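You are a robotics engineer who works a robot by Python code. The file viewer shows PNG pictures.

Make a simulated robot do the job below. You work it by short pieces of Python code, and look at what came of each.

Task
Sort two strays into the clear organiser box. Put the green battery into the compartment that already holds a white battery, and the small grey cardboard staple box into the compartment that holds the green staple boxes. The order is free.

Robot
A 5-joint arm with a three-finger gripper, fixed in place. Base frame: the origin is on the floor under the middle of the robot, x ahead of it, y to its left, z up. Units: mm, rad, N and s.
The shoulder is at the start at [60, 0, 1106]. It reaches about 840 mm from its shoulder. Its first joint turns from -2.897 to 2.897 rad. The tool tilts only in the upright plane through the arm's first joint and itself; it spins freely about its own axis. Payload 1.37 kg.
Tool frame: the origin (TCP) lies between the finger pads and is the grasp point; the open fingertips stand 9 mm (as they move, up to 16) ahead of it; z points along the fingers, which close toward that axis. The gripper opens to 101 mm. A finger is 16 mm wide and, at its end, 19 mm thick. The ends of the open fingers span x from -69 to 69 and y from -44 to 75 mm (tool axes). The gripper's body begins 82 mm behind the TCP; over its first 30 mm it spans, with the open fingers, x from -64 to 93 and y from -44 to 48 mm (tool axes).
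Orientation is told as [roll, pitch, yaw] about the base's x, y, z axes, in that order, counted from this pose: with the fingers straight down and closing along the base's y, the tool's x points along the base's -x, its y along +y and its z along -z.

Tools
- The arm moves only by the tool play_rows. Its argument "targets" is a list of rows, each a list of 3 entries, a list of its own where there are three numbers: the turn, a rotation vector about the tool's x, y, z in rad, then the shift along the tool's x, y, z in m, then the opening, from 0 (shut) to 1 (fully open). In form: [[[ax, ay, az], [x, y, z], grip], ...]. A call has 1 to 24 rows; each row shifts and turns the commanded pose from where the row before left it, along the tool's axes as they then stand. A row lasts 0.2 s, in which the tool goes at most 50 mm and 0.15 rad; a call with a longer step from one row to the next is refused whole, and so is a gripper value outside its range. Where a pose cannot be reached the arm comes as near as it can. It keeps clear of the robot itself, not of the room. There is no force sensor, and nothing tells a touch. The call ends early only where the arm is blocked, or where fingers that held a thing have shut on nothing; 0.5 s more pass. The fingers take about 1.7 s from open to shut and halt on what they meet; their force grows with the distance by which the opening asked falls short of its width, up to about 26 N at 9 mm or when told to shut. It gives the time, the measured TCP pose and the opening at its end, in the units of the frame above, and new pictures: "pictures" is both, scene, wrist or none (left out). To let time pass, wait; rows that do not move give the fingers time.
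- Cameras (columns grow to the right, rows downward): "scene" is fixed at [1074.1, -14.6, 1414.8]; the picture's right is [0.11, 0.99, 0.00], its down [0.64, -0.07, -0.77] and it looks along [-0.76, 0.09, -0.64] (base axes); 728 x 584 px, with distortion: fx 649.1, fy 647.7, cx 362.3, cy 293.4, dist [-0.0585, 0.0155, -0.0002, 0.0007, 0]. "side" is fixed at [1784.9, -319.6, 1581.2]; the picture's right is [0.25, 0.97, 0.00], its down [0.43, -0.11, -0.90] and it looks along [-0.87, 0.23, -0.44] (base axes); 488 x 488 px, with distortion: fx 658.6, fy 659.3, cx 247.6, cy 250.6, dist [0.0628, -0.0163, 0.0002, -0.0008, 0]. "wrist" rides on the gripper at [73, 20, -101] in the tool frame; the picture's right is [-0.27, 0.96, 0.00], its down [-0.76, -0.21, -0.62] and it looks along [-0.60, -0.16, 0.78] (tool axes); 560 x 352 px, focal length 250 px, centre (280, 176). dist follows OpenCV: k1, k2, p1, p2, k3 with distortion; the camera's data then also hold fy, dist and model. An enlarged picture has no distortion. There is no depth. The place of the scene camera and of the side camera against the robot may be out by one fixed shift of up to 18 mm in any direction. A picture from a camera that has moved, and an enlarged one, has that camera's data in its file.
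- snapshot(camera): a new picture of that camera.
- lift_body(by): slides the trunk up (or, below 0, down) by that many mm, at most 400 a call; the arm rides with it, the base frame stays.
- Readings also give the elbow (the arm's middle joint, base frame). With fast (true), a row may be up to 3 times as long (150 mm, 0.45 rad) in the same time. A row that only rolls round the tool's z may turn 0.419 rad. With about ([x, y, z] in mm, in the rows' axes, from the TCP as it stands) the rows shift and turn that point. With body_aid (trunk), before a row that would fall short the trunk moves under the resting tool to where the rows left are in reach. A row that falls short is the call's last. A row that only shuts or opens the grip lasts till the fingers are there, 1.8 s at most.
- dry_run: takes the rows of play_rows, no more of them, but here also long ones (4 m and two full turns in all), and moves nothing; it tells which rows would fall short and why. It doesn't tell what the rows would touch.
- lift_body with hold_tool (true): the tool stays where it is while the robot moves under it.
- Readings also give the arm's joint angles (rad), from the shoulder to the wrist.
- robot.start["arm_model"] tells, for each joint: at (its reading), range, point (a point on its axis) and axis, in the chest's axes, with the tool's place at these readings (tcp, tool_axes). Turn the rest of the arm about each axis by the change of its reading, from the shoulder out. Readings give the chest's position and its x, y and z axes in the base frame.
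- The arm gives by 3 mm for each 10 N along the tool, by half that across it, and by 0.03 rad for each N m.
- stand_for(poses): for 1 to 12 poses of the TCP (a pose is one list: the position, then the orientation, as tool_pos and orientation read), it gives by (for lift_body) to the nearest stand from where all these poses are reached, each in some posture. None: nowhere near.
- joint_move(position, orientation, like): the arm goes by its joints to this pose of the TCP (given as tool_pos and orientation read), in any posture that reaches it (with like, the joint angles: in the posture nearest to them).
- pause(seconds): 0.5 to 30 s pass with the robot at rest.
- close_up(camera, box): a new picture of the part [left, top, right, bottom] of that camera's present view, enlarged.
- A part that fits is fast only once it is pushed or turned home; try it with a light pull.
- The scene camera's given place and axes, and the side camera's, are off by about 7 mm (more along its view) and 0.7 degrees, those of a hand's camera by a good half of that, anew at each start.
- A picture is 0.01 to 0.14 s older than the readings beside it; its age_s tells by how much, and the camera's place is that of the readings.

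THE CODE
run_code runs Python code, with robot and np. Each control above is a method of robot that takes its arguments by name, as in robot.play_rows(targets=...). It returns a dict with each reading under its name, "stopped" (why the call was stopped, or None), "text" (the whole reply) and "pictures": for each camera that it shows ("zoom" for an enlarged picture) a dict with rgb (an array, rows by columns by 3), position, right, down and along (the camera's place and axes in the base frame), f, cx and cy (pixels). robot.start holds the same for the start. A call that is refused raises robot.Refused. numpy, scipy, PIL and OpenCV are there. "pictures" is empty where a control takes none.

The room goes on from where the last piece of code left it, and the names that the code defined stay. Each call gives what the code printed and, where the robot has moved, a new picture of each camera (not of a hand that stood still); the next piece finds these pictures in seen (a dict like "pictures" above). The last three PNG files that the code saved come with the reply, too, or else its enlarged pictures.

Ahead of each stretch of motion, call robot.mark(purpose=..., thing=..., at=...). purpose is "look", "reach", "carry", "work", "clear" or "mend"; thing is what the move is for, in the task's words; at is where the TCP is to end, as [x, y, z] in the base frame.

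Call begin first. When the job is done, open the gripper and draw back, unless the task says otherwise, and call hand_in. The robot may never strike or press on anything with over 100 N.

Request:
begin()

```text
The code runs in /workdir/runs/start0.
t: 0.0
tool_pos: [302.9, 204.4, 1038.3]
orientation: [-0.001, -0.001, 0.001]
grip_width: 98.4
joint angles: [-0.696, 0.204, 0.0, 2.128, 0.0, 0.81, 0.696]
elbow: [137.1, 65.6, 1428.7]
trunk travel left (down, up): [-505.0, 85.0]
chest position: [-1.3, 1.8, 1106.0]
chest axes: [[1.0, -0.0002, 0.0005], [0.0002, 1.0, -0.0012], [-0.0005, 0.0012, 1.0]]
at 0 s; pictures: scene, wrist, side
```

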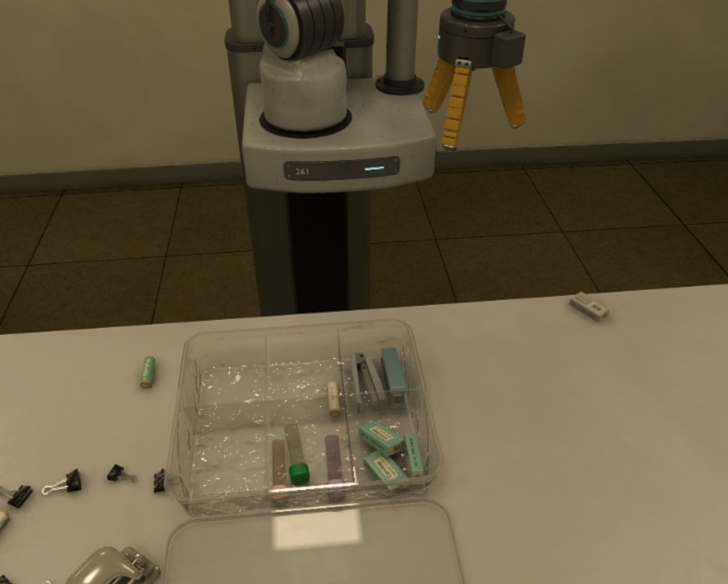

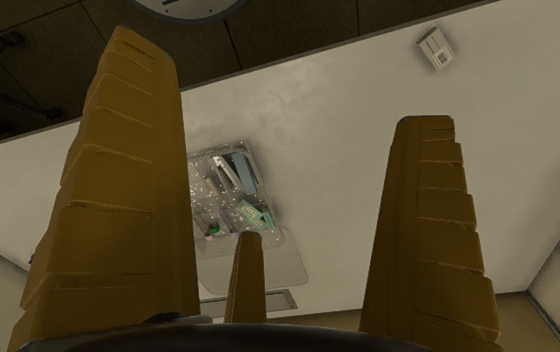

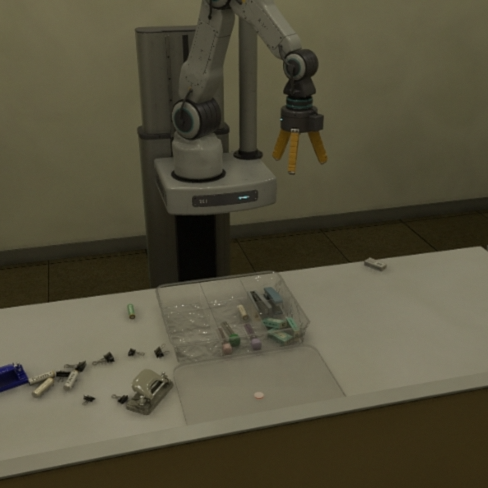

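```python
print(robot.start.keys())
print(robot.start['arm_model'])
for k,v in robot.start['pictures'].items():
    print(k,{a:b for a,b in v.items() if a!='rgb'})
from PIL import Image
def zoom(cam,box,name):
    r=robot.close_up(camera=cam,box=box)
    p=r['pictures']['zoom']
    Image.fromarray(p['rgb']).save(name)
    print(name,p['rgb'].shape,{a:b for a,b in p.items() if a!='rgb'})
    return p
z1=zoom('scene',[150,300,460,540],'z1.png')
z2=zoom('scene',[110,335,190,405],'z2.png')
z3=zoom('scene',[548,272,628,342],'z3.png')
```

```text
dict_keys(['stopped', 'text', 't', 'tool_pos', 'orientation', 'grip_width', 'joint angles', 'elbow', 'trunk travel left (down, up)', 'chest position', 'chest axes', 'pictures', 'arm_model'])
{'at': [-0.69604, 0.2049, 0.0, 2.12738, 0.0, 0.80931, 0.69621], 'range': [[-2.86234, 2.86234], [-1.46608, 2.05949], [0.0, 0.0], [0.03491, 2.56563], [0.0, 0.0], [-2.00713, 2.00713], [-3.00197, 3.00197]], 'point': [[60.5, -1.1, -156.3], [60.6, -1.3, 0.0], [76.4, 11.8, 99.3], [139.8, 64.3, 323.7], [205.1, 119.0, 290.9], [304.5, 202.2, 167.4], [304.4, 202.3, 97.4]], 'axis': [[-0.0005, 0.0012, -1.0], [-0.6411, 0.7674, 0.0012], [0.0, 0.0, 0.0], [-0.6411, 0.7674, 0.0012], [0.0, 0.0, 0.0], [-0.6411, 0.7674, 0.0012], [-0.0005, 0.0012, -1.0]], 'slides': [False, False, False, False, False, False, False], 'tcp': [304.3, 202.5, -67.5], 'tool_axes': [[-1.0, 0.0003, 0.0005], [0.0003, 1.0, 0.0012], [-0.0005, 0.0012, -1.0]]}
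scene {'position': array([1074.1,  -14.6, 1414.8]), 'right': array([0.1127, 0.9936, 0.    ]), 'down': array([ 0.6351, -0.072 , -0.7691]), 'along': array([-0.7642,  0.0867, -0.6391]), 'f': 649.1, 'cx': 362.3, 'cy': 293.4, 'fy': 647.7, 'dist': array([-0.0585,  0.0155, -0.0002,  0.0007,  0.    ]), 'model': 'radial', 'age_s': 0.072}
wrist {'position': array([ 230.2,  226.3, 1138.8]), 'right': array([ 2.653e-01,  9.642e-01, -8.000e-04]), 'down': array([ 0.7557, -0.2074,  0.6212]), 'along': array([ 0.5987, -0.1654, -0.7837]), 'f': 250.5, 'cx': 280.0, 'cy': 176.0, 'age_s': 0.049}
side {'position': array([1784.9, -319.6, 1581.2]), 'right': array([0.2528, 0.9675, 0.    ]), 'down': array([ 0.4292, -0.1121, -0.8962]), 'along': array([-0.8671,  0.2265, -0.4436]), 'f': 658.6, 'cx': 247.6, 'cy': 250.6, 'fy': 659.3, 'dist': array([ 0.0628, -0.0163,  0.0002, -0.0008,  0.    ]), 'model': 'radial', 'age_s': 0.103}
z1.png (581, 728, 3) {'position': array([1074.1,  -14.6, 1414.8]), 'right': array([0.1127, 0.9936, 0.    ]), 'down': array([ 0.6351, -0.072 , -0.7691]), 'along': array([-0.7642,  0.0867, -0.6391]), 'f': 1504.2, 'cx': 499.4, 'cy': -7.9, 'age_s': 0.072}
z2.png (581, 728, 3) {'position': array([1074.1,  -14.6, 1414.8]), 'right': array([0.1127, 0.9936, 0.    ]), 'down': array([ 0.6351, -0.072 , -0.7691]), 'along': array([-0.7642,  0.0867, -0.6391]), 'f': 5303.0, 'cx': 2113.4, 'cy': -342.6, 'age_s': 0.072}
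z3.png (581, 728, 3) {'position': array([1074.1,  -14.6, 1414.8]), 'right': array([0.1127, 0.9936, 0.    ]), 'down': array([ 0.6351, -0.072 , -0.7691]), 'along': array([-0.7642,  0.0867, -0.6391]), 'f': 5327.9, 'cx': -1501.7, 'cy': 177.4, 'age_s': 0.072}
at 0 s; pictures: z1.png, z2.png, z3.png
```

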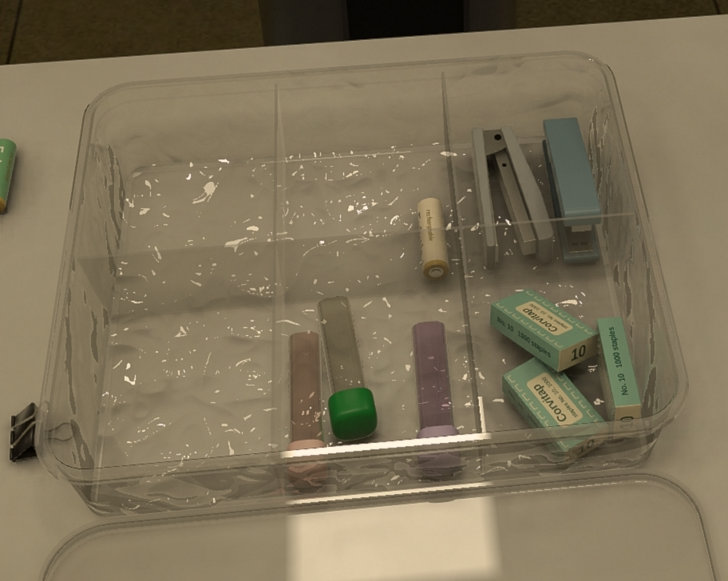

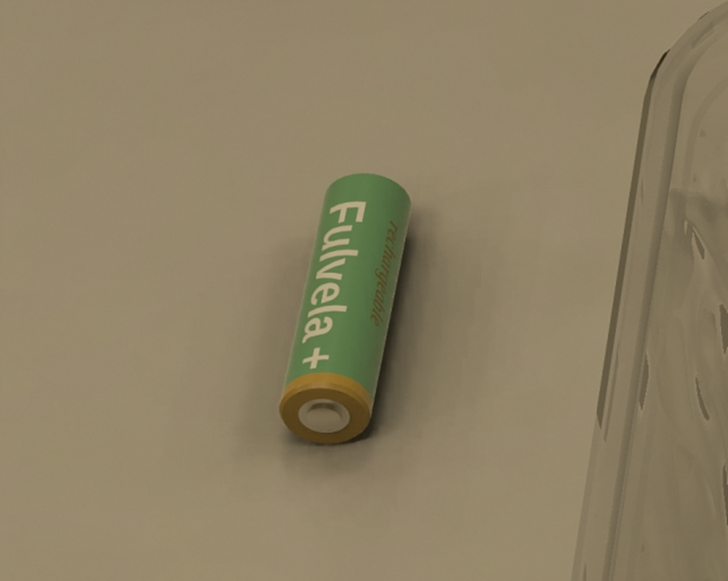

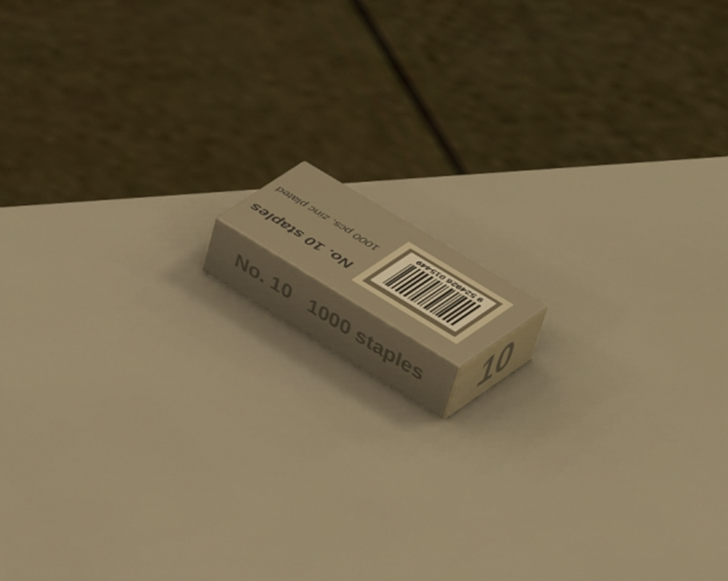

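```python
s1=zoom('side',[145,255,325,385],'s1.png')
s3=zoom('side',[350,240,400,290],'s3.png')
w3=zoom('wrist',[395,15,475,85],'w3.png')
```

```text
s1.png (488, 488, 3) {'position': array([1784.9, -319.6, 1581.2]), 'right': array([0.2528, 0.9675, 0.    ]), 'down': array([ 0.4292, -0.1121, -0.8962]), 'along': array([-0.8671,  0.2265, -0.4436]), 'f': 1787.9, 'cx': 277.9, 'cy': 56.2, 'age_s': 0.103}
s3.png (488, 488, 3) {'position': array([1784.9, -319.6, 1581.2]), 'right': array([0.2528, 0.9675, 0.    ]), 'down': array([ 0.4292, -0.1121, -0.8962]), 'along': array([-0.8671,  0.2265, -0.4436]), 'f': 6446.0, 'cx': -1000.2, 'cy': 103.4, 'age_s': 0.103}
w3.png (352, 560, 3) {'position': array([ 230.2,  226.3, 1138.8]), 'right': array([ 2.653e-01,  9.642e-01, -8.000e-04]), 'down': array([ 0.7557, -0.2074,  0.6212]), 'along': array([ 0.5987, -0.1654, -0.7837]), 'f': 1259.5, 'cx': -499.4, 'cy': 809.6, 'age_s': 0.049}
at 0 s; pictures: s1.png, s3.png, w3.png
```

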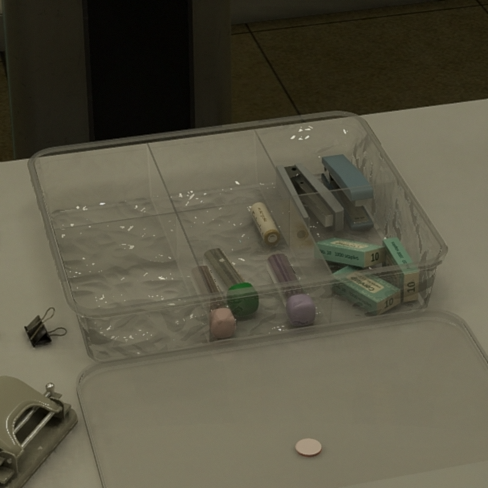

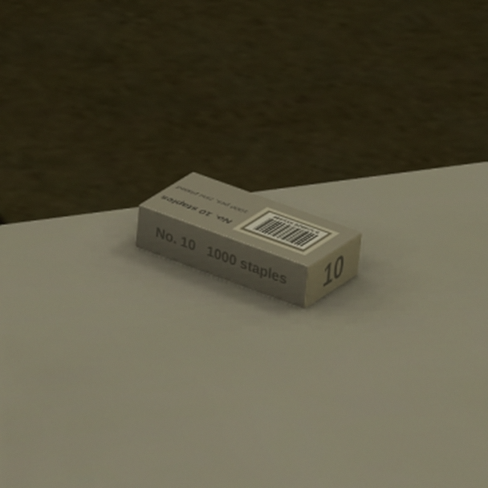

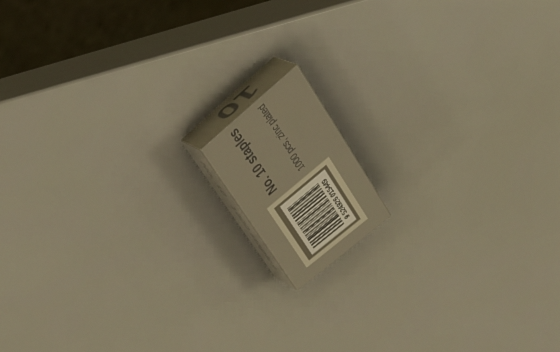

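```python
s2=zoom('side',[105,287,155,337],'s2.png')
w1=zoom('wrist',[170,125,310,265],'w1.png')
z4=zoom('scene',[330,385,450,505],'z4.png')
```

```text
s2.png (488, 488, 3) {'position': array([1784.9, -319.6, 1581.2]), 'right': array([0.2528, 0.9675, 0.    ]), 'down': array([ 0.4292, -0.1121, -0.8962]), 'along': array([-0.8671,  0.2265, -0.4436]), 'f': 6446.0, 'cx': 1391.3, 'cy': -354.9, 'age_s': 0.103}
w1.png (352, 560, 3) {'position': array([ 230.2,  226.3, 1138.8]), 'right': array([ 2.653e-01,  9.642e-01, -8.000e-04]), 'down': array([ 0.7557, -0.2074,  0.6212]), 'along': array([ 0.5987, -0.1654, -0.7837]), 'f': 629.8, 'cx': 380.6, 'cy': 128.2, 'age_s': 0.049}
z4.png (581, 728, 3) {'position': array([1074.1,  -14.6, 1414.8]), 'right': array([0.1127, 0.9936, 0.    ]), 'down': array([ 0.6351, -0.072 , -0.7691]), 'along': array([-0.7642,  0.0867, -0.6391]), 'f': 3101.3, 'cx': 230.8, 'cy': -439.3, 'age_s': 0.072}
at 0 s; pictures: s2.png, w1.png, z4.png
```

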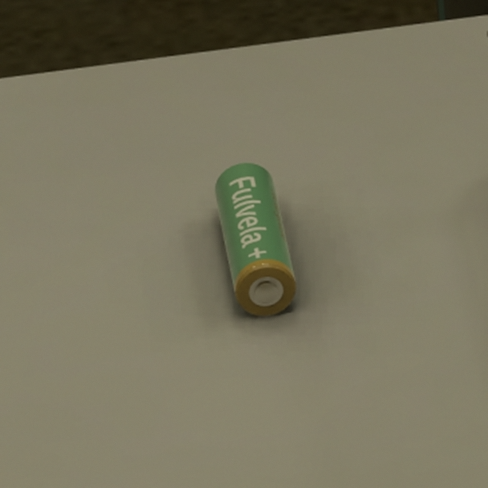

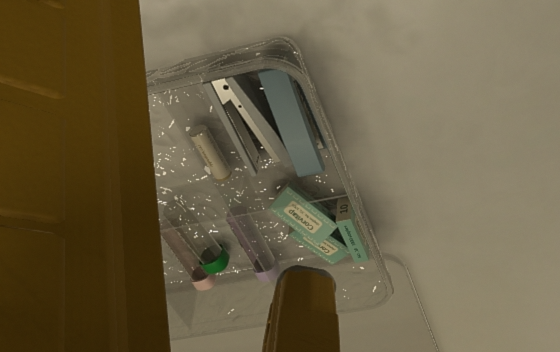

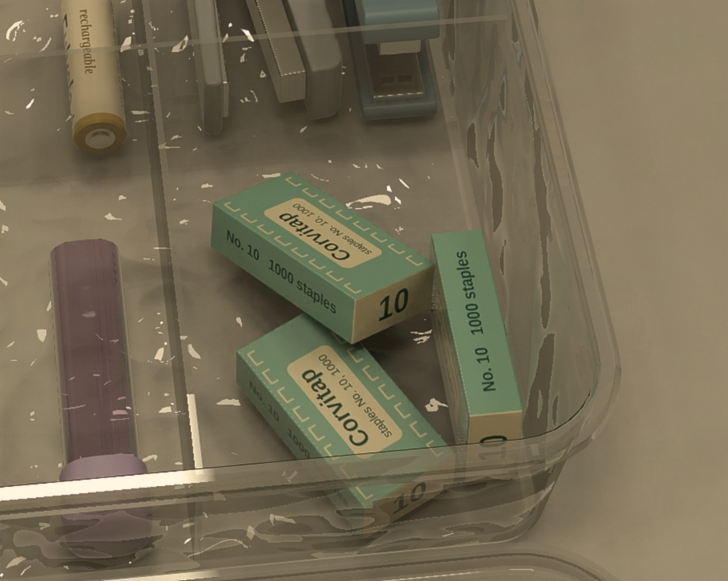

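```python
import cv2
def ray(p,u,v):
    if 'dist' in p and p['dist'] is not None:
        K=np.array([[p['f'],0,p['cx']],[0,p.get('fy',p['f']),p['cy']],[0,0,1]])
        x,y=cv2.undistortPoints(np.array([[[u,v]]],float),K,np.array(p['dist']))[0,0]
    else:
        x=(u-p['cx'])/p['f'];y=(v-p['cy'])/p['f']
    d=np.array(p['along'])+x*np.array(p['right'])+y*np.array(p['down'])
    return np.array(p['position'],float),d/np.linalg.norm(d)
def tri(*obs):
    A=np.zeros((3,3));b=np.zeros(3);R=[]
    for p,u,v in obs:
        o,d=ray(p,u,v);M=np.eye(3)-np.outer(d,d);A+=M;b+=M@o;R.append((o,M))
    x=np.linalg.solve(A,b)
    return x.round(1),[round(float(np.linalg.norm(M@(x-o))),1) for o,M in R]
def onz(p,u,v,z):
    o,d=ray(p,u,v);return (o+d*(z-o[2])/d[2]).round(1)
def proj(p,X):
    d=np.array(X,float)-p['position'];x=d@p['right']/(d@p['along']);y=d@p['down']/(d@p['along'])
    if 'dist' in p:
        k=p['dist'];r2=x*x+y*y;s=1+k[0]*r2+k[1]*r2*r2
        x,y=x*s+2*k[2]*x*y+k[3]*(r2+2*x*x),y*s+k[2]*(r2+2*y*y)+2*k[3]*x*y
    return np.array([p['f']*x+p['cx'],p.get('fy',p['f'])*y+p['cy']])
pts={'A':[(z3,304,161),(s3,193,172),(w3,298,66)],
'B':[(z3,217,218),(s3,138,207),(w3,201,149)],
'C':[(z3,458,367),(s3,306,267),(w3,297,289)],
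'D':[(z3,548,307),(s3,362,234),(w3,389,211)],
'Bb':[(z3,203,270),(s3,136,246),(w3,183,141)],
'Cb':[(z3,445,417),(s3,305,307)],
'Db':[(z3,531,357),(s3,358,274)],
'bat+':[(z2,323,414),(s2,266,293)],
'wbat+':[(z1,435,271),(s1,272,238)],
'gcap':[(z1,352,413),(s1,243,299),(w1,214,262)],
'g1':[(z4,355,301),(s1,367,252)],
'g2':[(z4,213,203),(s1,317,246),(w1,272,206)],
'stap':[(z1,498,137),(s1,291,172),(w1,226,87)],
'div1':[(z1,276,85),(s1,148,145)],
'div2':[(z1,443,72),(s1,256,131)],
}
for k,o in pts.items():
    print(k,tri(*o), tri(*o[:2]), tri(o[0],o[2]) if len(o)>2 else '')
```

```text
A (array([333.3, 407.8, 771.6]), [7.7, 7.1, 0.9]) (array([359.3, 394.2, 789.7]), [6.6, 6.6]) (array([334.5, 413. , 766.8]), [3.0, 3.0])
B (array([347. , 385.7, 770.7]), [7.7, 7.2, 0.7]) (array([368.9, 374.5, 786.2]), [6.8, 6.8]) (array([348.4, 390.6, 766.4]), [3.1, 3.1])
C (array([391.9, 414.4, 770.7]), [7.7, 7.0, 1.1]) (array([417.6, 400. , 789.8]), [6.3, 6.3]) (array([393.8, 419.5, 766. ]), [3.0, 3.0])
D (array([377.3, 437.3, 770.1]), [8.0, 6.7, 1.7]) (array([405.3, 421.6, 790.8]), [6.2, 6.2]) (array([378.9, 442.7, 765. ]), [3.5, 3.5])
Bb (array([347.4, 385.8, 758.6]), [7.4, 7.1, 0.7]) (array([370.4, 374. , 775.1]), [6.6, 6.6]) (array([348.8, 390.7, 754. ]), [2.8, 2.8])
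Cb (array([416.8, 401.2, 777.2]), [6.2, 6.2]) (array([416.8, 401.2, 777.2]), [6.2, 6.2]) 
Db (array([404.4, 422.1, 778.2]), [6.1, 6.1]) (array([404.4, 422.1, 778.2]), [6.1, 6.1]) 
bat+ (array([ 442.5, -246. ,  753.4]), [2.9, 2.9]) (array([ 442.5, -246. ,  753.4]), [2.9, 2.9]) 
wbat+ (array([528.6,   7.5, 763.7]), [4.3, 4.3]) (array([528.6,   7.5, 763.7]), [4.3, 4.3]) 
gcap (array([620.8, -39.8, 769.4]), [2.4, 4.9, 2.5]) (array([620.9, -41. , 770.3]), [3.7, 3.7]) (array([622. , -37.9, 768.4]), [0.0, 0.0])
g1 (array([612.6,  65. , 793.1]), [3.5, 3.5]) (array([612.6,  65. , 793.1]), [3.5, 3.5]) 
g2 (array([564. ,  37.8, 773. ]), [1.1, 4.6, 3.6]) (array([563.3,  36.1, 773.1]), [2.8, 2.8]) (array([565.1,  39.8, 772.3]), [1.3, 1.3])
stap (array([442.4,  51.5, 775. ]), [4.7, 8.1, 3.5]) (array([430.4,  52.2, 766.4]), [6.0, 6.0]) (array([443.7,  55.6, 775.6]), [0.5, 0.5])
div1 (array([405.1, -76.1, 799. ]), [3.7, 3.7]) (array([405.1, -76.1, 799. ]), [3.7, 3.7]) 
div2 (array([407.2,  23.5, 800.9]), [4.0, 4.0]) (array([407.2,  23.5, 800.9]), [4.0, 4.0])
at 0 s; pictures: none, as the robot has not moved
```

```python
g1=zoom('scene',[405,20,545,160],'g1.png')
g2=zoom('side',[260,95,345,180],'g2.png')
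r=robot.snapshot(camera='wrist'); w0=r['pictures']['wrist']
im=np.clip((w0['rgb']/255.)**0.6*255,0,255).astype(np.uint8)
Image.fromarray(im).resize((1400,880),Image.LANCZOS).save('w0.png')
```

```text
g1.png (581, 728, 3) {'position': array([1074.1,  -14.6, 1414.8]), 'right': array([0.1127, 0.9936, 0.    ]), 'down': array([ 0.6351, -0.072 , -0.7691]), 'along': array([-0.7642,  0.0867, -0.6391]), 'f': 2623.8, 'cx': -96.7, 'cy': 1122.8, 'age_s': 0.072}
g2.png (488, 488, 3) {'position': array([1784.9, -319.6, 1581.2]), 'right': array([0.2528, 0.9675, 0.    ]), 'down': array([ 0.4292, -0.1121, -0.8962]), 'along': array([-0.8671,  0.2265, -0.4436]), 'f': 3786.7, 'cx': -71.3, 'cy': 891.7, 'age_s': 0.103}
at 0 s; pictures: g1.png, g2.png, w0.png
```

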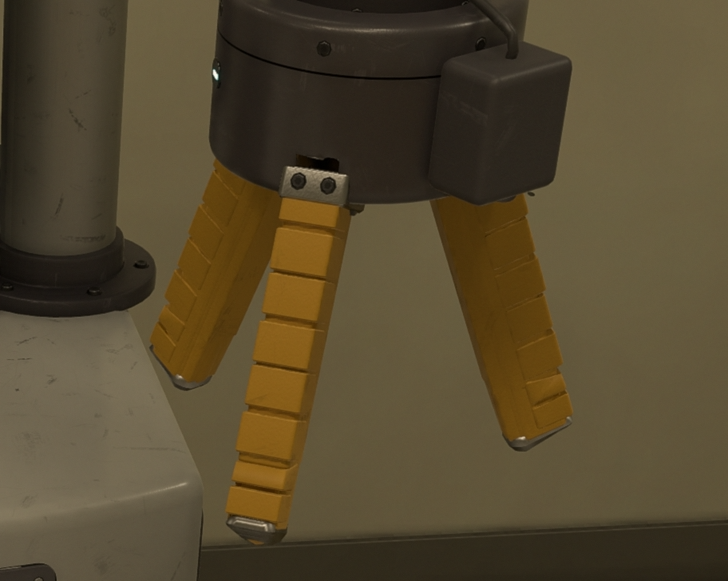

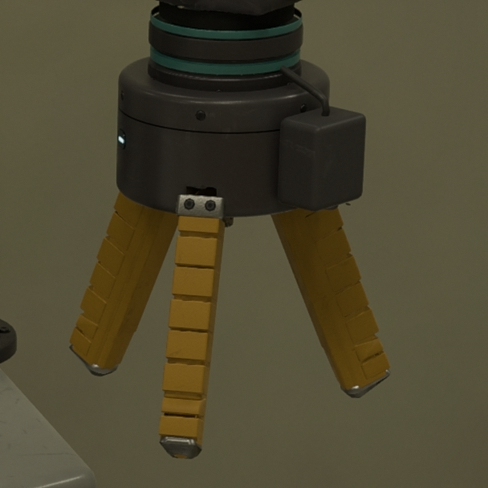

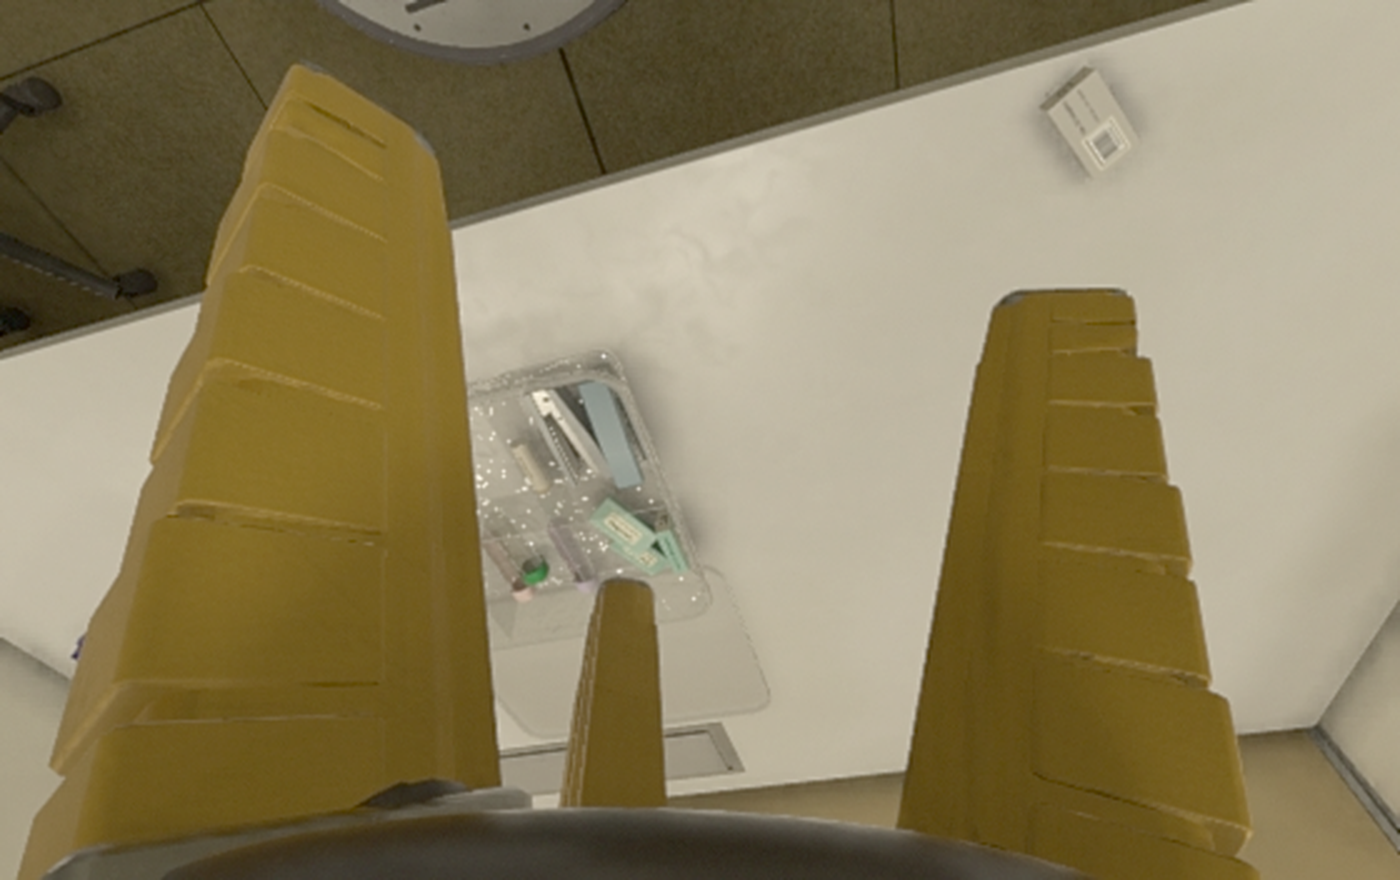

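```python
from scipy.spatial.transform import Rotation as Rot
R0=np.diag([-1.,1,-1])
def Rtool(o): return Rot.from_euler('xyz',o).as_matrix()@R0
P0=np.array(robot.start['tool_pos']);Rs=Rtool(robot.start['orientation'])
def zoomg(cam,box,name,g=0.6,s=1):
    r=robot.close_up(camera=cam,box=box)
    p=r['pictures']['zoom']
    im=Image.fromarray(np.clip((p['rgb']/255.)**g*255,0,255).astype(np.uint8))
    if s!=1: im=im.resize((im.width*s,im.height*s),Image.LANCZOS)
    im.save(name)
    return p
f1=zoomg('wrist',[215,220,285,270],'f1.png',0.5)
f2=zoomg('scene',[430,120,470,155],'f2.png',0.6)
f3=zoomg('scene',[497,100,537,135],'f3.png',0.6)
for o in [[(g1,519,450),(g2,352,397)],[(g1,186,390),(g2,101,376)],[(g1,257,545),(g2,181,459)],[(g1,573,421),(g2,389,373)]]:
    x,e=tri(*o);print(x,e,(Rs.T@(x-P0)).round(1))
# +y finger: intersect with the tool plane x=0
def onplane(p,u,v,X,n):
    o,d=ray(p,u,v);return o+d*((X-o)@n)/(d@n)
for nm,p,u,v in [('tip',g1,519,450),('inner tip',g1,502,436),('inner up',g1,432,203),('outer',g1,573,421),('outer up',g1,526,196),('s tip',g2,352,397),('s inner',g2,341,388),('s in up',g2,271,215),('s out',g2,389,373),('s out up',g2,338,210),('w inner',w0,995/2.5,308/2.5),('w inner up',w0,898/2.5,828/2.5),('w outer',w0,1133/2.5,295/2.5)]:
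    print(nm,(Rs.T@(onplane(p,u,v,P0,Rs[:,0])-P0)).round(1))
```

```text
[ 301.8  267.4 1038.2] [7.6, 7.6] [ 1. 63.  0.]
[ 191.7  183.6 1016.5] [6.0, 6.0] [111.2 -20.7  21.7]
[ 332.5  176.9 1026.7] [6.2, 6.2] [-29.6 -27.5  11.7]
[ 315.3  278.7 1053.2] [7.5, 7.5] [-12.5  74.3 -15. ]
tip [ 0.  70.7  1.9]
inner tip [ 0.  64.2 -3.4]
inner up [  0.   30.6 -80.9]
outer [ 0.  87.3 -7.4]
outer up [  0.   60.  -81.9]
s tip [-0.  54.5 -2.2]
s inner [-0.  49.1 -6.8]
s in up [ -0.   13.4 -86.8]
s out [ -0.   71.1 -11.8]
s out up [ -0.   43.6 -86.7]
w inner [ 0.  64.7 17.2]
w inner up [  0.   22.5 -75.3]
w outer [-0.  87.6 10.4]
at 0 s; pictures: f1.png, f2.png, f3.png
```

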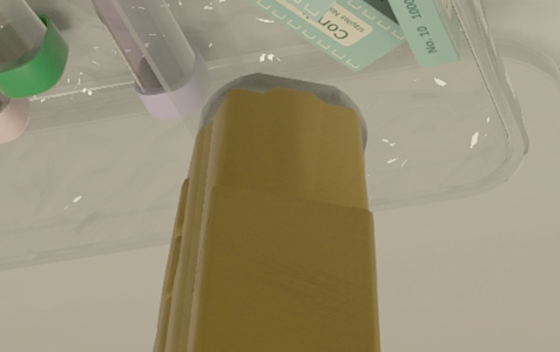

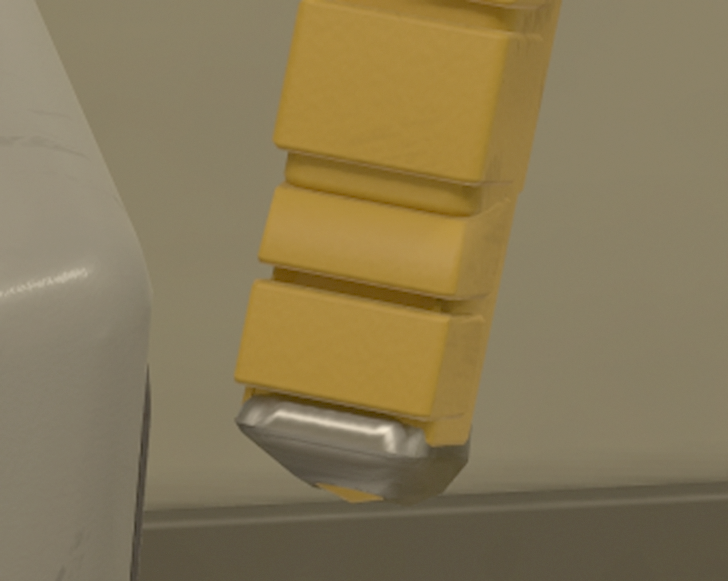

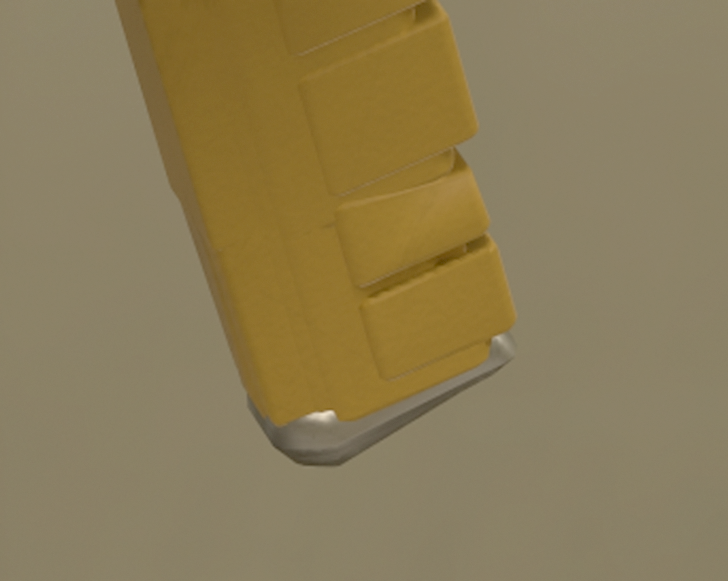

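```python
s4=zoomg('side',[245,285,320,360],'s4.png',0.7,2)
w4=zoomg('wrist',[215,185,295,245],'w4.png',0.7,2)
z5=zoomg('scene',[255,315,375,435],'z5.png',0.8,1)
```

```text
at 0 s; pictures: s4.png, w4.png, z5.png
```

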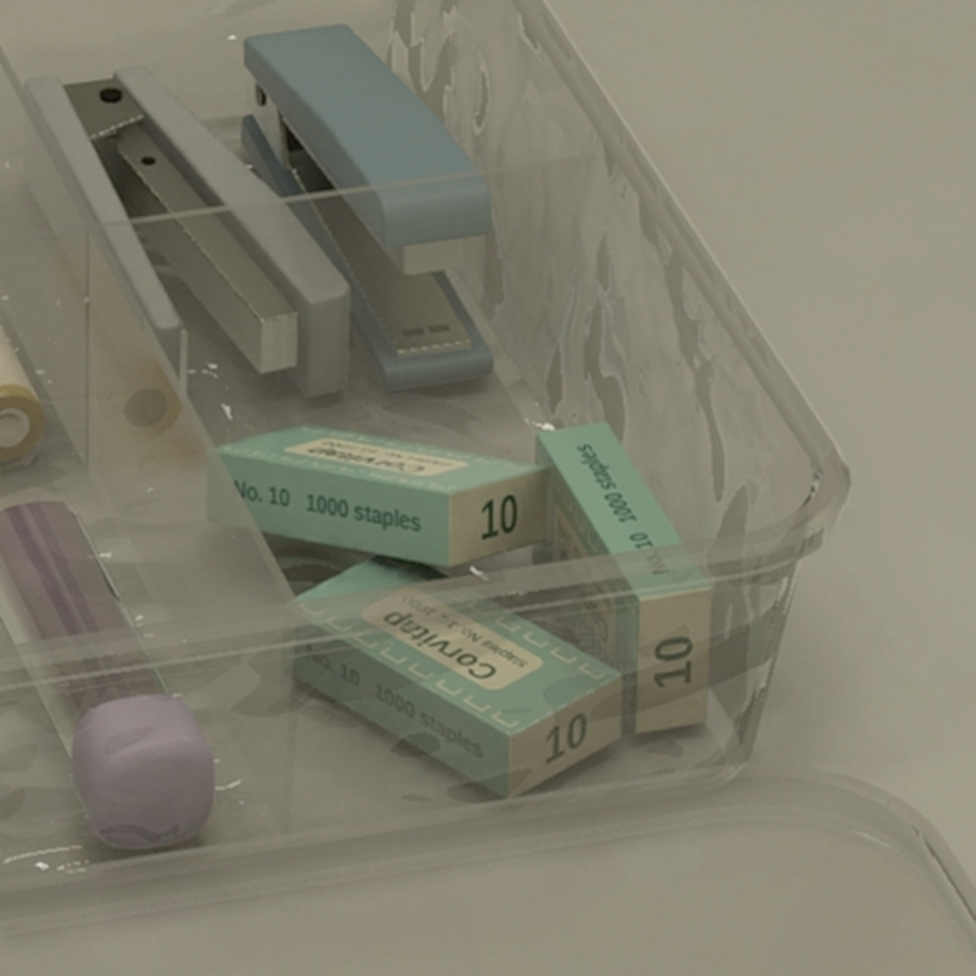

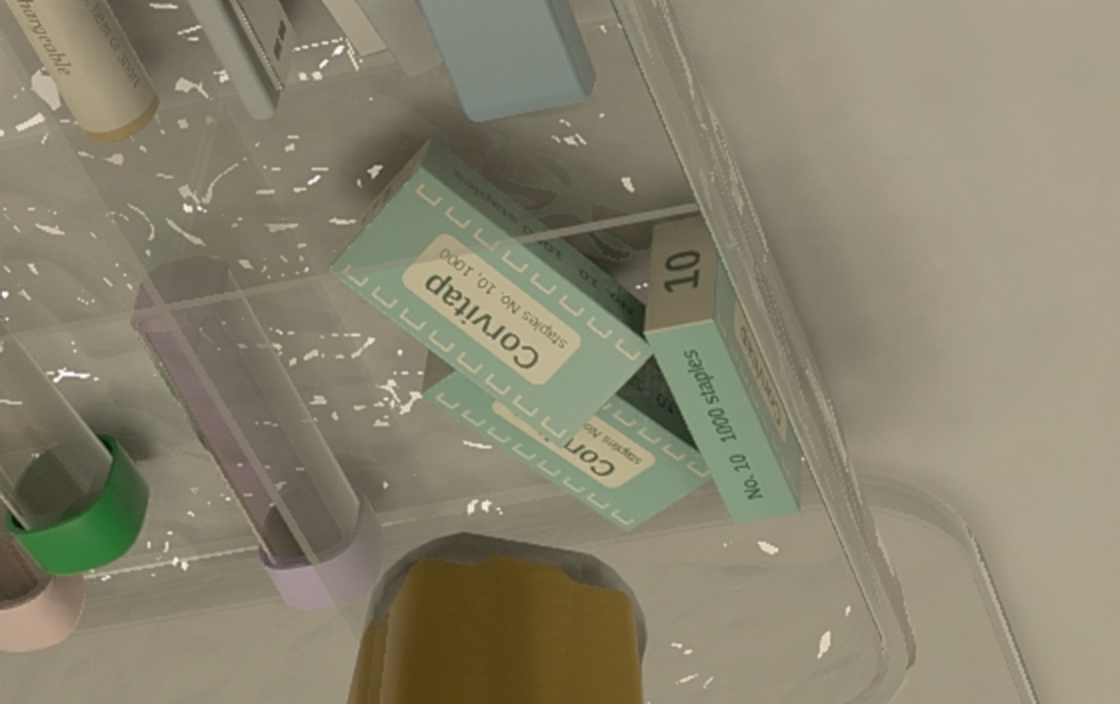

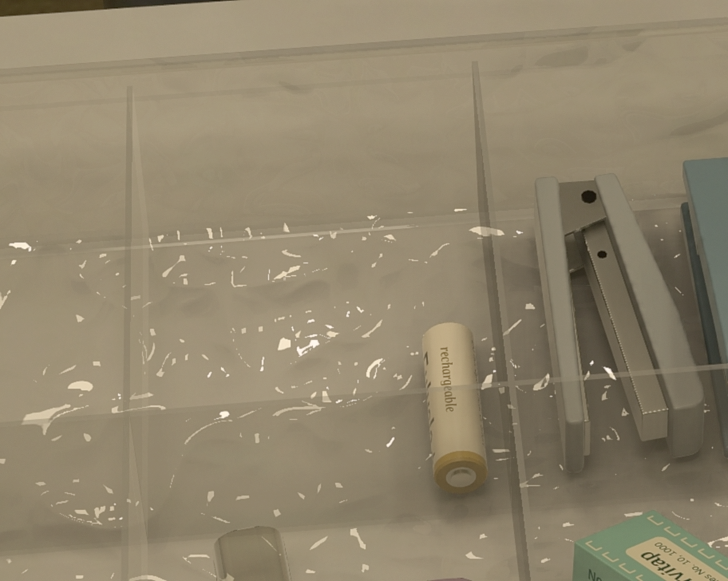

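```python
from scipy.optimize import least_squares
for p in [z1,z2,z3,z4,z5,g1,f2,f3]: p['cam']='scene'
for p in [s1,s2,s3,s4,g2]: p['cam']='side'
for p in [w0,w1,w3,w4,f1]: p['cam']='wrist'
def h(p,u,v,s=2): return (p,(u+.5)/s-.5,(v+.5)/s-.5)
pts.pop('gcap',None);pts.pop('g1',None);pts.pop('g2',None)
pts.update({
'1a':[(z4,213,203),h(s4,213,450),h(w4,331,268)],
'1b':[(z4,293,172),h(s4,305,426),h(w4,420,167)],
'1c':[(z4,432,265),h(s4,547,466),h(w4,655,353)],
'1d':[(z4,355,301),h(s4,450,490)],
'1db':[(z4,352,343),h(s4,449,566)],
'2a':[(z4,237,352),h(s4,296,600),h(w4,424,394)],
'2d':[h(s4,511,736),h(w4,629,531)],
'2c':[h(s4,621,680),h(w4,712,478)],
'3a':[(z4,432,235),h(s4,537,433),h(w4,645,332)],
'3b':[(z4,481,230),h(s4,606,424),h(w4,714,320)],
'3c':[(z4,521,411),h(s4,709,589),h(w4,798,513)],
'3d':[(z4,469,416),h(s4,638,599),h(w4,736,522)],
'stap':[(z5,588,197),h(s4,111,95),(w1,226,87)],
'stap2':[(z5,602,254),h(s4,148,160),(w1,240,106)],
'crossR':[(z5,510,383),h(s4,89,229)],
'crossL':[(z5,130,408),(s1,176,211)],
'div1':[(z5,129,87),(s1,148,145)],
'div2':[(z5,475,62),(s1,256,131)],
'wbat+':[(z5,461,476),h(s4,11,429)],
})
known=[ # (angle deg, obs)
(90,[(f3,320,464),(g2,352,397)]),
(-30,[(g1,186,389),(g2,101,375)]),
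(210,[(f2,375,499),(g2,181,457),(f1,270,76)])]
CAMS=['scene','side','wrist']
def corr(p,x):
    i=CAMS.index(p['cam'])*6
    B=np.array([p['right'],p['down'],p['along']]).T
    Bn=B@Rot.from_rotvec(x[i+3:i+6]).as_matrix()
    q=dict(p);q['position']=p['position']+B@x[i:i+3]+(x[18:21] if i<12 else 0)
    q['right'],q['down'],q['along']=Bn.T
    return q
def BA(pts,extra=None,verbose=True):
    names=list(pts)
    x0=np.concatenate([np.zeros(21),[60.,755.,0]]+[tri(*pts[k])[0] for k in names])
    def res(x):
        r=[]
        for i in (0,6): r+=list(x[i:i+3]/[4,4,6])+list(x[i+3:i+6]/0.007)
        r+=list(x[12:15]/[2,2,3])+list(x[15:18]/0.004)+list(x[18:21]/8)
        P={k:x[24+3*j:27+3*j] for j,k in enumerate(names)}
        cache={}
        def C(p):
            if id(p) not in cache: cache[id(p)]=corr(p,x)
            return cache[id(p)]
        def e(p,u,v,X,s):
            q=C(p);dist=np.linalg.norm(X-q['position'])
            return list((proj(q,X)-[u,v])/q['f']*dist/s)
        for k in names:
            for p,u,v in pts[k]: r+=e(p,u,v,P[k],0.8 if p['cam']=='wrist' else 0.5)
        for a,ob in known:
            a=np.radians(a);X=P0+Rs@np.array([x[21]*np.cos(a),x[21]*np.sin(a),9])
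            for p,u,v in ob: r+=e(p,u,v,X,1.5)
        r.append((x[21]-59)/3)
        # table plane
        for k in ['Bb','Cb','Db']: r.append((P[k][2]-x[22])/0.4)
        r.append((P['bat+'][2]-7.1-x[22])/0.4)
        r.append((P['A'][2]-P['C'][2])/0.3);r.append((P['B'][2]-P['D'][2])/0.3)
        if extra: r+=extra(P,x)
        return np.array(r)
    s=least_squares(res,x0,x_scale='jac')
    x=s.x;sd=np.sqrt(np.diag(np.linalg.pinv(s.jac.T@s.jac)))
    P={k:x[24+3*j:27+3*j] for j,k in enumerate(names)}
    if verbose:
        print('cost',s.cost,len(s.fun)-len(x));print(x[:23].round(3),'table sd',sd[22].round(1))
        for j,k in enumerate(names): print(k,P[k].round(1),sd[24+3*j:27+3*j].round(1),tri(*[(corr(p,x),u,v) for p,u,v in pts[k]])[1])
    return x,P
np.set_printoptions(suppress=True,linewidth=150)
X,P=BA(pts)
```

```text
code8:68: RuntimeWarning: invalid value encountered in sqrt
  x=s.x;sd=np.sqrt(np.diag(np.linalg.pinv(s.jac.T@s.jac)))
cost 25.347966573651057 75
[  0.591   1.053   2.835  -0.004  -0.002  -0.005  -0.957  -0.452   0.243  -0.003   0.007   0.005   0.987   1.712   1.131  -0.002  -0.001  -0.005
  -3.028  -0.919  -5.033  64.781 750.589] table sd 2.0
A [336.2 409.8 763.5] [1.9 1.7 1.9] [0.1, 0.1, 0.2]
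B [350.2 387.5 762.8] [1.8 1.6 1.9] [0.3, 0.4, 0.1]
C [395.4 416.  763.4] [1.9 1.7 1.9] [0.1, 0.3, 0.2]
D [380.6 439.2 762.7] [1.9 1.9 1.9] [0.3, 0.1, 0.4]
Bb [350.6 387.5 750.7] [1.8 1.6 2. ] [0.2, 0.2, 0.3]
Cb [394.9 417.  750.6] [2.1 1.9 2. ] [0.1, 0.1]
Db [380.8 439.2 750.6] [2.1 2.  2. ] [0.0, 0.0]
bat+ [ 458.8 -240.7  757.6] [2.8 2.7 2. ] [0.3, 0.3]
wbat+ [535.9   9.8 760.5] [2.7 1.6 2.3] [0.1, 0.1]
stap [448.9  52.6 773.1] [1.9 1.3 1.8] [0.2, 0.3, 0.1]
div1 [421.4 -74.  802. ] [2.9 1.8 2.2] [0.5, 0.5]
div2 [421.9  24.  802.3] [2.9 1.4 2.3] [0.8, 0.8]
1a [570.5  36.6 773. ] [2.4 1.5 1.9] [0.5, 0.2, 0.2]
1b [557.1  58.1 766.2] [2.3 1.4 1.9] [0.5, 0.4, 0.2]
1c [600.   88.  779.1] [2.5 1.4 1.9] [0.1, 0.0, 0.2]
1d [614.2  66.1 786.7] [2.9 1.5 2.2] [0.2, 0.2]
1db [616.4  65.5 773. ] [2.8 1.5 2.3] [0.2, 0.2]
2a [612.1  38.6 767.7] [2.6 1.5 2. ] [0.8, 1.0, 0.3]
2d [659.2  62.8 767.1] [2.8 1.6 2. ] [0.3, 0.3]
2c [648.6  84.9 767.4] [2.8 1.5 2. ] [0.9, 0.9]
3a [592.3  88.8 781. ] [2.4 1.4 1.9] [0.2, 0.2, 0.0]
3b [592.3 101.3 781. ] [2.4 1.4 1.9] [0.2, 0.3, 0.2]
3c [645.9 101.6 781.2] [2.7 1.4 2. ] [0.3, 0.4, 0.2]
3d [645.7  89.2 781.1] [2.7 1.5 2. ] [0.1, 0.4, 0.4]
stap2 [468.7  54.3 770.2] [2.  1.3 1.9] [0.3, 0.3, 0.1]
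crossR [542.1  22.6 803.1] [2.8 1.5 2.2] [0.2, 0.2]
crossL [540.3 -73.6 803.5] [2.8 1.9 2.1] [0.5, 0.5]
at 0 s; pictures: none, as the robot has not moved
```

```python
def C(p): return corr(p,X)
def show(tag,obs,zs=(754,803,808,812,816)):
    for p,u,v in obs: print(tag,p['cam'],[tuple(float(a) for a in onz(C(p),u,v,z)[:2]) for z in zs])
show('rim +y outer',[(z4,570,150),h(s4,700,243),h(w4,790,330)])
show('rim +y inner',[(z4,545,150),h(w4,740,315),h(w4,860,590)])
show('rim +x inner',[(z4,300,459),h(s4,400,590),(w1,250,324)])
show('rim +x outer',[(z4,300,484),h(s4,400,620),(w1,250,330)])
show('div end',[(z4,506,18),h(s4,596,155),h(w4,697,207)])
show('bottom',[(z4,400,548),h(s4,600,795),h(w4,130,560)],zs=(751,754))
show('rim -x',[(z5,300,56),(s1,200,130),(w1,220,52)])
show('batt',[(z2,323,414),(z2,368,173),(s2,243,163)],zs=(758,765))
show('wbatt',[(z5,461,476),(z5,446,322)],zs=(760.5,767.5))
```

```text
rim +y outer scene [(547.8, 134.6), (586.9, 123.4), (590.9, 122.2), (594.1, 121.3), (597.3, 120.4)]
rim +y outer side [(497.7, 152.0), (574.2, 123.8), (582.0, 120.9), (588.2, 118.6), (594.4, 116.3)]
rim +y outer wrist [(626.1, 105.2), (576.0, 120.7), (570.9, 122.2), (566.8, 123.5), (562.7, 124.8)]
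rim +y inner scene [(547.1, 127.9), (586.3, 117.2), (590.3, 116.1), (593.5, 115.2), (596.7, 114.4)]
rim +y inner wrist [(619.7, 97.2), (570.4, 113.7), (565.4, 115.4), (561.4, 116.7), (557.3, 118.1)]
rim +y inner wrist [(704.4, 97.8), (644.3, 114.2), (638.2, 115.9), (633.3, 117.2), (628.4, 118.6)]
rim +x inner scene [(635.1, 50.8), (667.7, 45.9), (671.0, 45.4), (673.7, 45.0), (676.4, 44.6)]
rim +x inner side [(593.7, 64.0), (664.5, 41.0), (671.7, 38.7), (677.5, 36.8), (683.2, 34.9)]
rim +x inner wrist [(743.4, -54.8), (678.3, -18.9), (671.7, -15.3), (666.4, -12.4), (661.1, -9.4)]
rim +x outer scene [(642.1, 50.0), (674.1, 45.1), (677.4, 44.6), (680.0, 44.2), (682.6, 43.8)]
rim +x outer side [(602.6, 61.2), (672.8, 38.4), (680.0, 36.1), (685.7, 34.2), (691.4, 32.4)]
rim +x outer wrist [(753.3, -58.9), (687.0, -22.5), (680.3, -18.8), (674.9, -15.9), (669.4, -12.9)]
div end scene [(499.8, 125.7), (542.6, 115.2), (546.9, 114.1), (550.4, 113.2), (553.9, 112.4)]
div end side [(462.3, 143.6), (540.8, 115.9), (548.9, 113.0), (555.3, 110.8), (561.7, 108.5)]
div end wrist [(590.4, 97.7), (544.8, 114.1), (540.2, 115.8), (536.4, 117.2), (532.7, 118.5)]
bottom scene [(660.0, 71.8), (661.9, 71.4)]
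bottom side [(657.2, 79.3), (661.2, 77.8)]
bottom wrist [(660.2, -46.1), (656.9, -44.0)]
rim -x scene [(361.0, -26.9), (414.1, -26.0), (419.6, -25.9), (423.9, -25.8), (428.3, -25.7)]
rim -x side [(322.3, -5.0), (409.2, -23.8), (418.1, -25.7), (425.2, -27.3), (432.3, -28.8)]
rim -x wrist [(430.8, 52.0), (405.5, 74.2), (403.0, 76.5), (400.9, 78.3), (398.8, 80.1)]
batt scene [(459.3, -240.2), (465.8, -237.8)]
batt scene [(404.2, -240.8), (411.3, -238.3)]
batt side [(398.1, -240.1), (409.9, -240.8)]
wbatt scene [(535.7, 9.7), (541.5, 9.4)]
wbatt scene [(480.9, 9.7), (487.3, 9.4)]
at 0 s; pictures: none, as the robot has not moved
```

```python
from scipy.ndimage import maximum_filter
def heightmap(P):
    xs=np.arange(500,720,1.);ys=np.arange(-20,160,1.)
    GX,GY=np.meshgrid(xs,ys,indexing='ij');H=np.full(GX.shape,754.)
    def poly(c):
        c=np.array(c);m=np.zeros(H.shape,np.uint8)
        cv2.fillConvexPoly(m,np.round(np.c_[c[:,1]+20,c[:,0]-500]).astype(np.int32),1)
        k=np.linalg.lstsq(np.c_[c[:,:2],np.ones(len(c))],c[:,2],rcond=None)[0]
        np.maximum(H,np.where(m>0,k[0]*GX+k[1]*GY+k[2],0),out=H)
    poly([P['1'+k] for k in 'abcd']);poly([P['3'+k] for k in 'abcd'])
    poly([P['2a'],P['2a']+P['2c']-P['2d'],P['2c'],P['2d']])
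    H[(GX<=542.5)|(GY<=23.5)]=803
    H=np.maximum(H,np.clip(754+(GX-661)/10*54,0,808));H=np.maximum(H,np.clip(754+(GY-106)/9.5*54,0,808))
    return H
H=heightmap(P)
yy,xx=np.mgrid[-3:4,-3:4];Hm=maximum_filter(H,footprint=(xx**2+yy**2<=9))
def rect(x0,x1,y0,y1):
    a,b=np.meshgrid(np.linspace(x0,x1,int((x1-x0)/2)+2),np.linspace(y0,y1,int((y1-y0)/2)+2));return np.c_[a.ravel(),b.ravel()]
def r2(a): a=np.radians(a);return np.array([[np.cos(a),-np.sin(a)],[np.sin(a),np.cos(a)]])
def look(H,q): 
    i=np.round(q-[500,-20]).astype(int);return H[np.clip(i[...,0],0,219),np.clip(i[...,1],0,179)]
T=np.array([[x,y] for x in range(570,645,2) for y in range(45,96,2)],float)
for nm,r,bx,cy in [('a',22.6,rect(-26.8,26.8,-4.4,22.6),9.1),('b',20.2,rect(-13.5,13.5,-33.3,20.2),-6.5),('c',20.2,rect(-13.5,13.5,-43.8,9.7),-17),('c2',20.2,rect(-13.5,13.5,-51.8,1.7),-25)]:
    F=np.vstack([rect(r,r+23,-8,8)@r2(a).T for a in (90,210,330)])
    out=[]
    for yaw in range(-180,180,5):
        R=r2(yaw)
        zf=look(Hm,T[:,None]+(F@R.T)[None]).max(1)-2;zb=look(Hm,T[:,None]+(bx@R.T)[None]).max(1)
        z=np.maximum(zf,zb)
        for j in np.argsort(z)[:1]:
            c=T[j]+R@[0,cy]
            out.append((round(z[j],1),yaw,T[j],c.round(),round(zf[j],1),round(zb[j],1),round(float(look(H,c)),1)))
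    out.sort(key=lambda t:t[0]);print(nm)
    for o in out[:9]: print('  ',*o)
im=cv2.applyColorMap(((H-750)*4).astype(np.uint8),cv2.COLORMAP_JET)
cv2.imwrite('H.png',cv2.resize(im,None,fx=4,fy=4,interpolation=cv2.INTER_NEAREST))
```

```text
a
   781.1 70 [592.  73.] [583.  76.] 780.4 781.1 774.0
   781.4 65 [592.  73.] [584.  77.] 779.1 781.4 774.3
   782.4 -60 [620.  73.] [628.  78.] 779.2 782.4 754.0
   782.4 -55 [620.  73.] [627.  78.] 779.2 782.4 754.0
   782.4 -50 [622.  73.] [629.  79.] 780.4 782.4 754.0
   782.4 50 [590.  73.] [583.  79.] 780.4 782.4 754.0
   782.4 55 [592.  73.] [585.  78.] 779.1 782.4 774.6
   782.4 60 [594.  73.] [586.  78.] 779.1 782.4 775.0
   782.6 115 [592.  61.] [584.  57.] 779.4 782.6 776.2
b
   782.5 175 [586.  73.] [587.  79.] 782.5 782.5 775.2
   783.0 170 [584.  73.] [585.  79.] 783.0 782.4 754.0
   783.1 5 [586.  61.] [587.  55.] 782.7 783.1 777.5
   783.6 10 [584.  63.] [585.  57.] 783.6 782.8 776.6
   783.7 -180 [588.  73.] [588.  80.] 782.0 783.7 775.5
   783.7 0 [588.  63.] [588.  56.] 783.0 783.7 777.8
   784.0 165 [582.  71.] [584.  77.] 784.0 781.1 774.3
   784.1 -5 [590.  63.] [589.  57.] 779.1 784.1 778.1
   784.2 -10 [590.  63.] [589.  57.] 779.4 784.2 778.1
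c
   784.1 -55 [590.  77.] [576.  67.] 780.8 784.1 772.3
   784.3 -110 [592.  61.] [576.  67.] 779.1 784.3 772.3
   784.4 -115 [592.  63.] [577.  70.] 779.1 784.4 772.4
   784.4 -65 [592.  77.] [577.  70.] 780.4 784.4 772.4
   784.4 -50 [590.  73.] [577.  62.] 780.6 784.4 773.1
   784.5 -125 [590.  63.] [576.  73.] 779.1 784.5 754.0
   784.5 -120 [592.  65.] [577.  74.] 784.3 784.5 754.0
   784.5 -60 [592.  79.] [577.  70.] 781.1 784.5 772.4
   784.5 -45 [590.  71.] [578.  59.] 779.9 784.5 773.8
c2
   783.4 -130 [594.  63.] [575.  79.] 780.0 783.4 754.0
   783.5 -100 [600.  65.] [575.  69.] 780.4 783.5 771.7
   783.6 -120 [598.  65.] [576.  78.] 780.4 783.6 754.0
   783.6 -105 [600.  63.] [576.  69.] 779.1 783.6 772.1
   783.7 -125 [596.  63.] [576.  77.] 780.3 783.7 754.0
   784.0 -110 [600.  63.] [577.  72.] 779.4 784.0 772.2
   784.1 -50 [594.  73.] [575.  57.] 780.2 784.1 772.8
   784.2 -115 [600.  63.] [577.  74.] 779.4 784.2 754.0
   784.2 -55 [596.  77.] [576.  63.] 782.0 784.2 772.6
at 0 s; pictures: H.png
```

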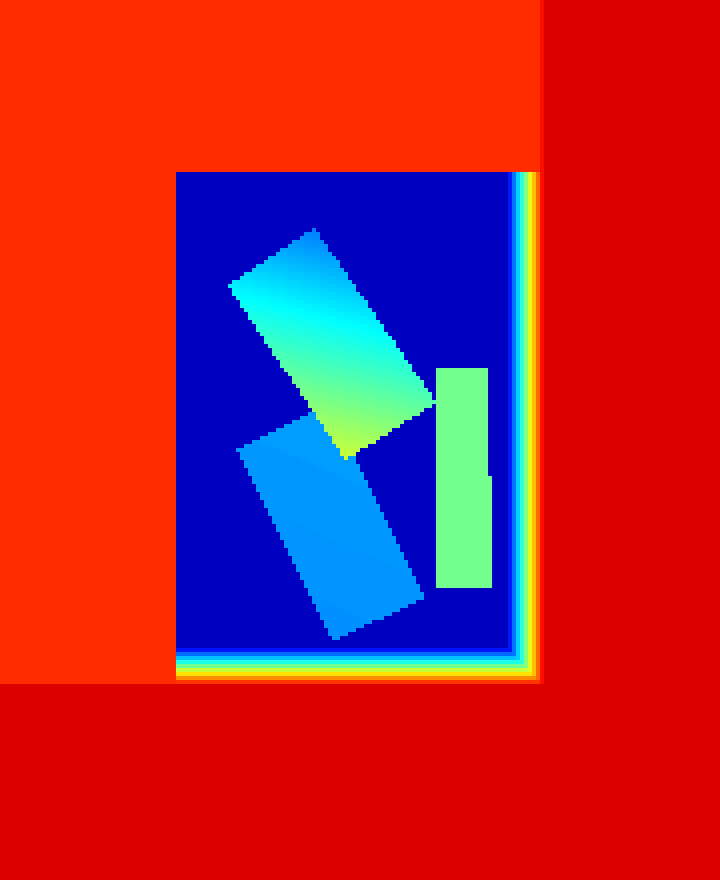

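```python
from scipy.spatial.transform import Slerp
from scipy.interpolate import CubicSpline
state={'pos':P0.copy(),'R':Rs.copy(),'grip':98.4/101,'yaw':0.001}
def Ryaw(yaw,pos=None,tilt=0):
    R=Rot.from_euler('z',yaw).as_matrix()@R0
    if tilt:
        az=np.arctan2(pos[1]-0.6,pos[0]-59.2)
        R=Rot.from_rotvec(-tilt*np.array([-np.sin(az),np.cos(az),0])).as_matrix()@R
    return R
def rows_from(poses):
    p,R=state['pos'],state['R'];rows=[]
    for q,Q,g in poses:
        rows.append([Rot.from_matrix(R.T@Q).as_rotvec().tolist(),(R.T@(q-p)/1000).tolist(),float(np.clip(g,0,1))]);p,R=q,Q
    return rows
def bez(ctrl,t):
    c=np.array(ctrl,float)[None].repeat(len(t),0);t=np.array(t)[:,None,None]
    while c.shape[1]>1: c=c[:,:-1]*(1-t)+c[:,1:]*t
    return c[:,0]
def path(ctrl,yaw,grip,n,tilt=0,turn=(0,1),gr=(0,1)):
    dense=bez([state['pos']]+list(ctrl),np.linspace(0,1,400))
    L=np.r_[0,np.cumsum(np.linalg.norm(np.diff(dense,axis=0),axis=1))]
    out=[];sm=lambda u:0.5-0.5*np.cos(np.pi*np.clip(u,0,1))
    for i in range(1,n+1):
        s=sm(i/n);q=np.array([np.interp(s*L[-1],L,dense[:,k]) for k in range(3)])
        a=sm((i/n-turn[0])/(turn[1]-turn[0]));b=np.clip((i/n-gr[0])/(gr[1]-gr[0]),0,1)
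        t0=state.get('tilt',0)
        out.append((q,Ryaw(state['yaw']+(yaw-state['yaw'])*a,q,t0+(tilt-t0)*a),state['grip']+(grip-state['grip'])*b))
    return dict(poses=out,yaw=yaw,tilt=tilt)
def play(pl,pictures=None):
    kw={'pictures':pictures} if pictures else {}
    r=robot.play_rows(targets=rows_from(pl['poses']),**kw)
    q,Q,g=pl['poses'][-1]
    state.update(pos=q,R=Q,grip=g,yaw=pl['yaw'],tilt=pl['tilt'])
    print(r['text']);print('aim',q.round(1),'err',(np.array(r['tool_pos'])-q).round(1))
    return r
gc=np.mean([P[k] for k in 'ABCD'],0);d=P['C']-P['B']+P['D']-P['A'];gy=np.arctan2(d[1],d[0]);print(gc,gy)
gt=gc-Ryaw(gy)[:,1]*9.5
print(robot.stand_for(poses=[[gt[0],gt[1],768,0,0,gy],[592,75,795,0,0,1.05],[592,75,880,0,0,1.05],[434,-247,767,0,0,0],[480,-35,772,0,0,0]])['text'])
pl=path([[gt[0],gt[1],960],[gt[0],gt[1],825]],gy,0.75,12)
print(robot.dry_run(targets=rows_from(pl['poses']))['text'])
```

```text
[365.59590392 413.12474188 763.10176855] 0.5738097772599171
by: 0.0
every row is in reach
at 0 s; pictures: scene, wrist, side
```

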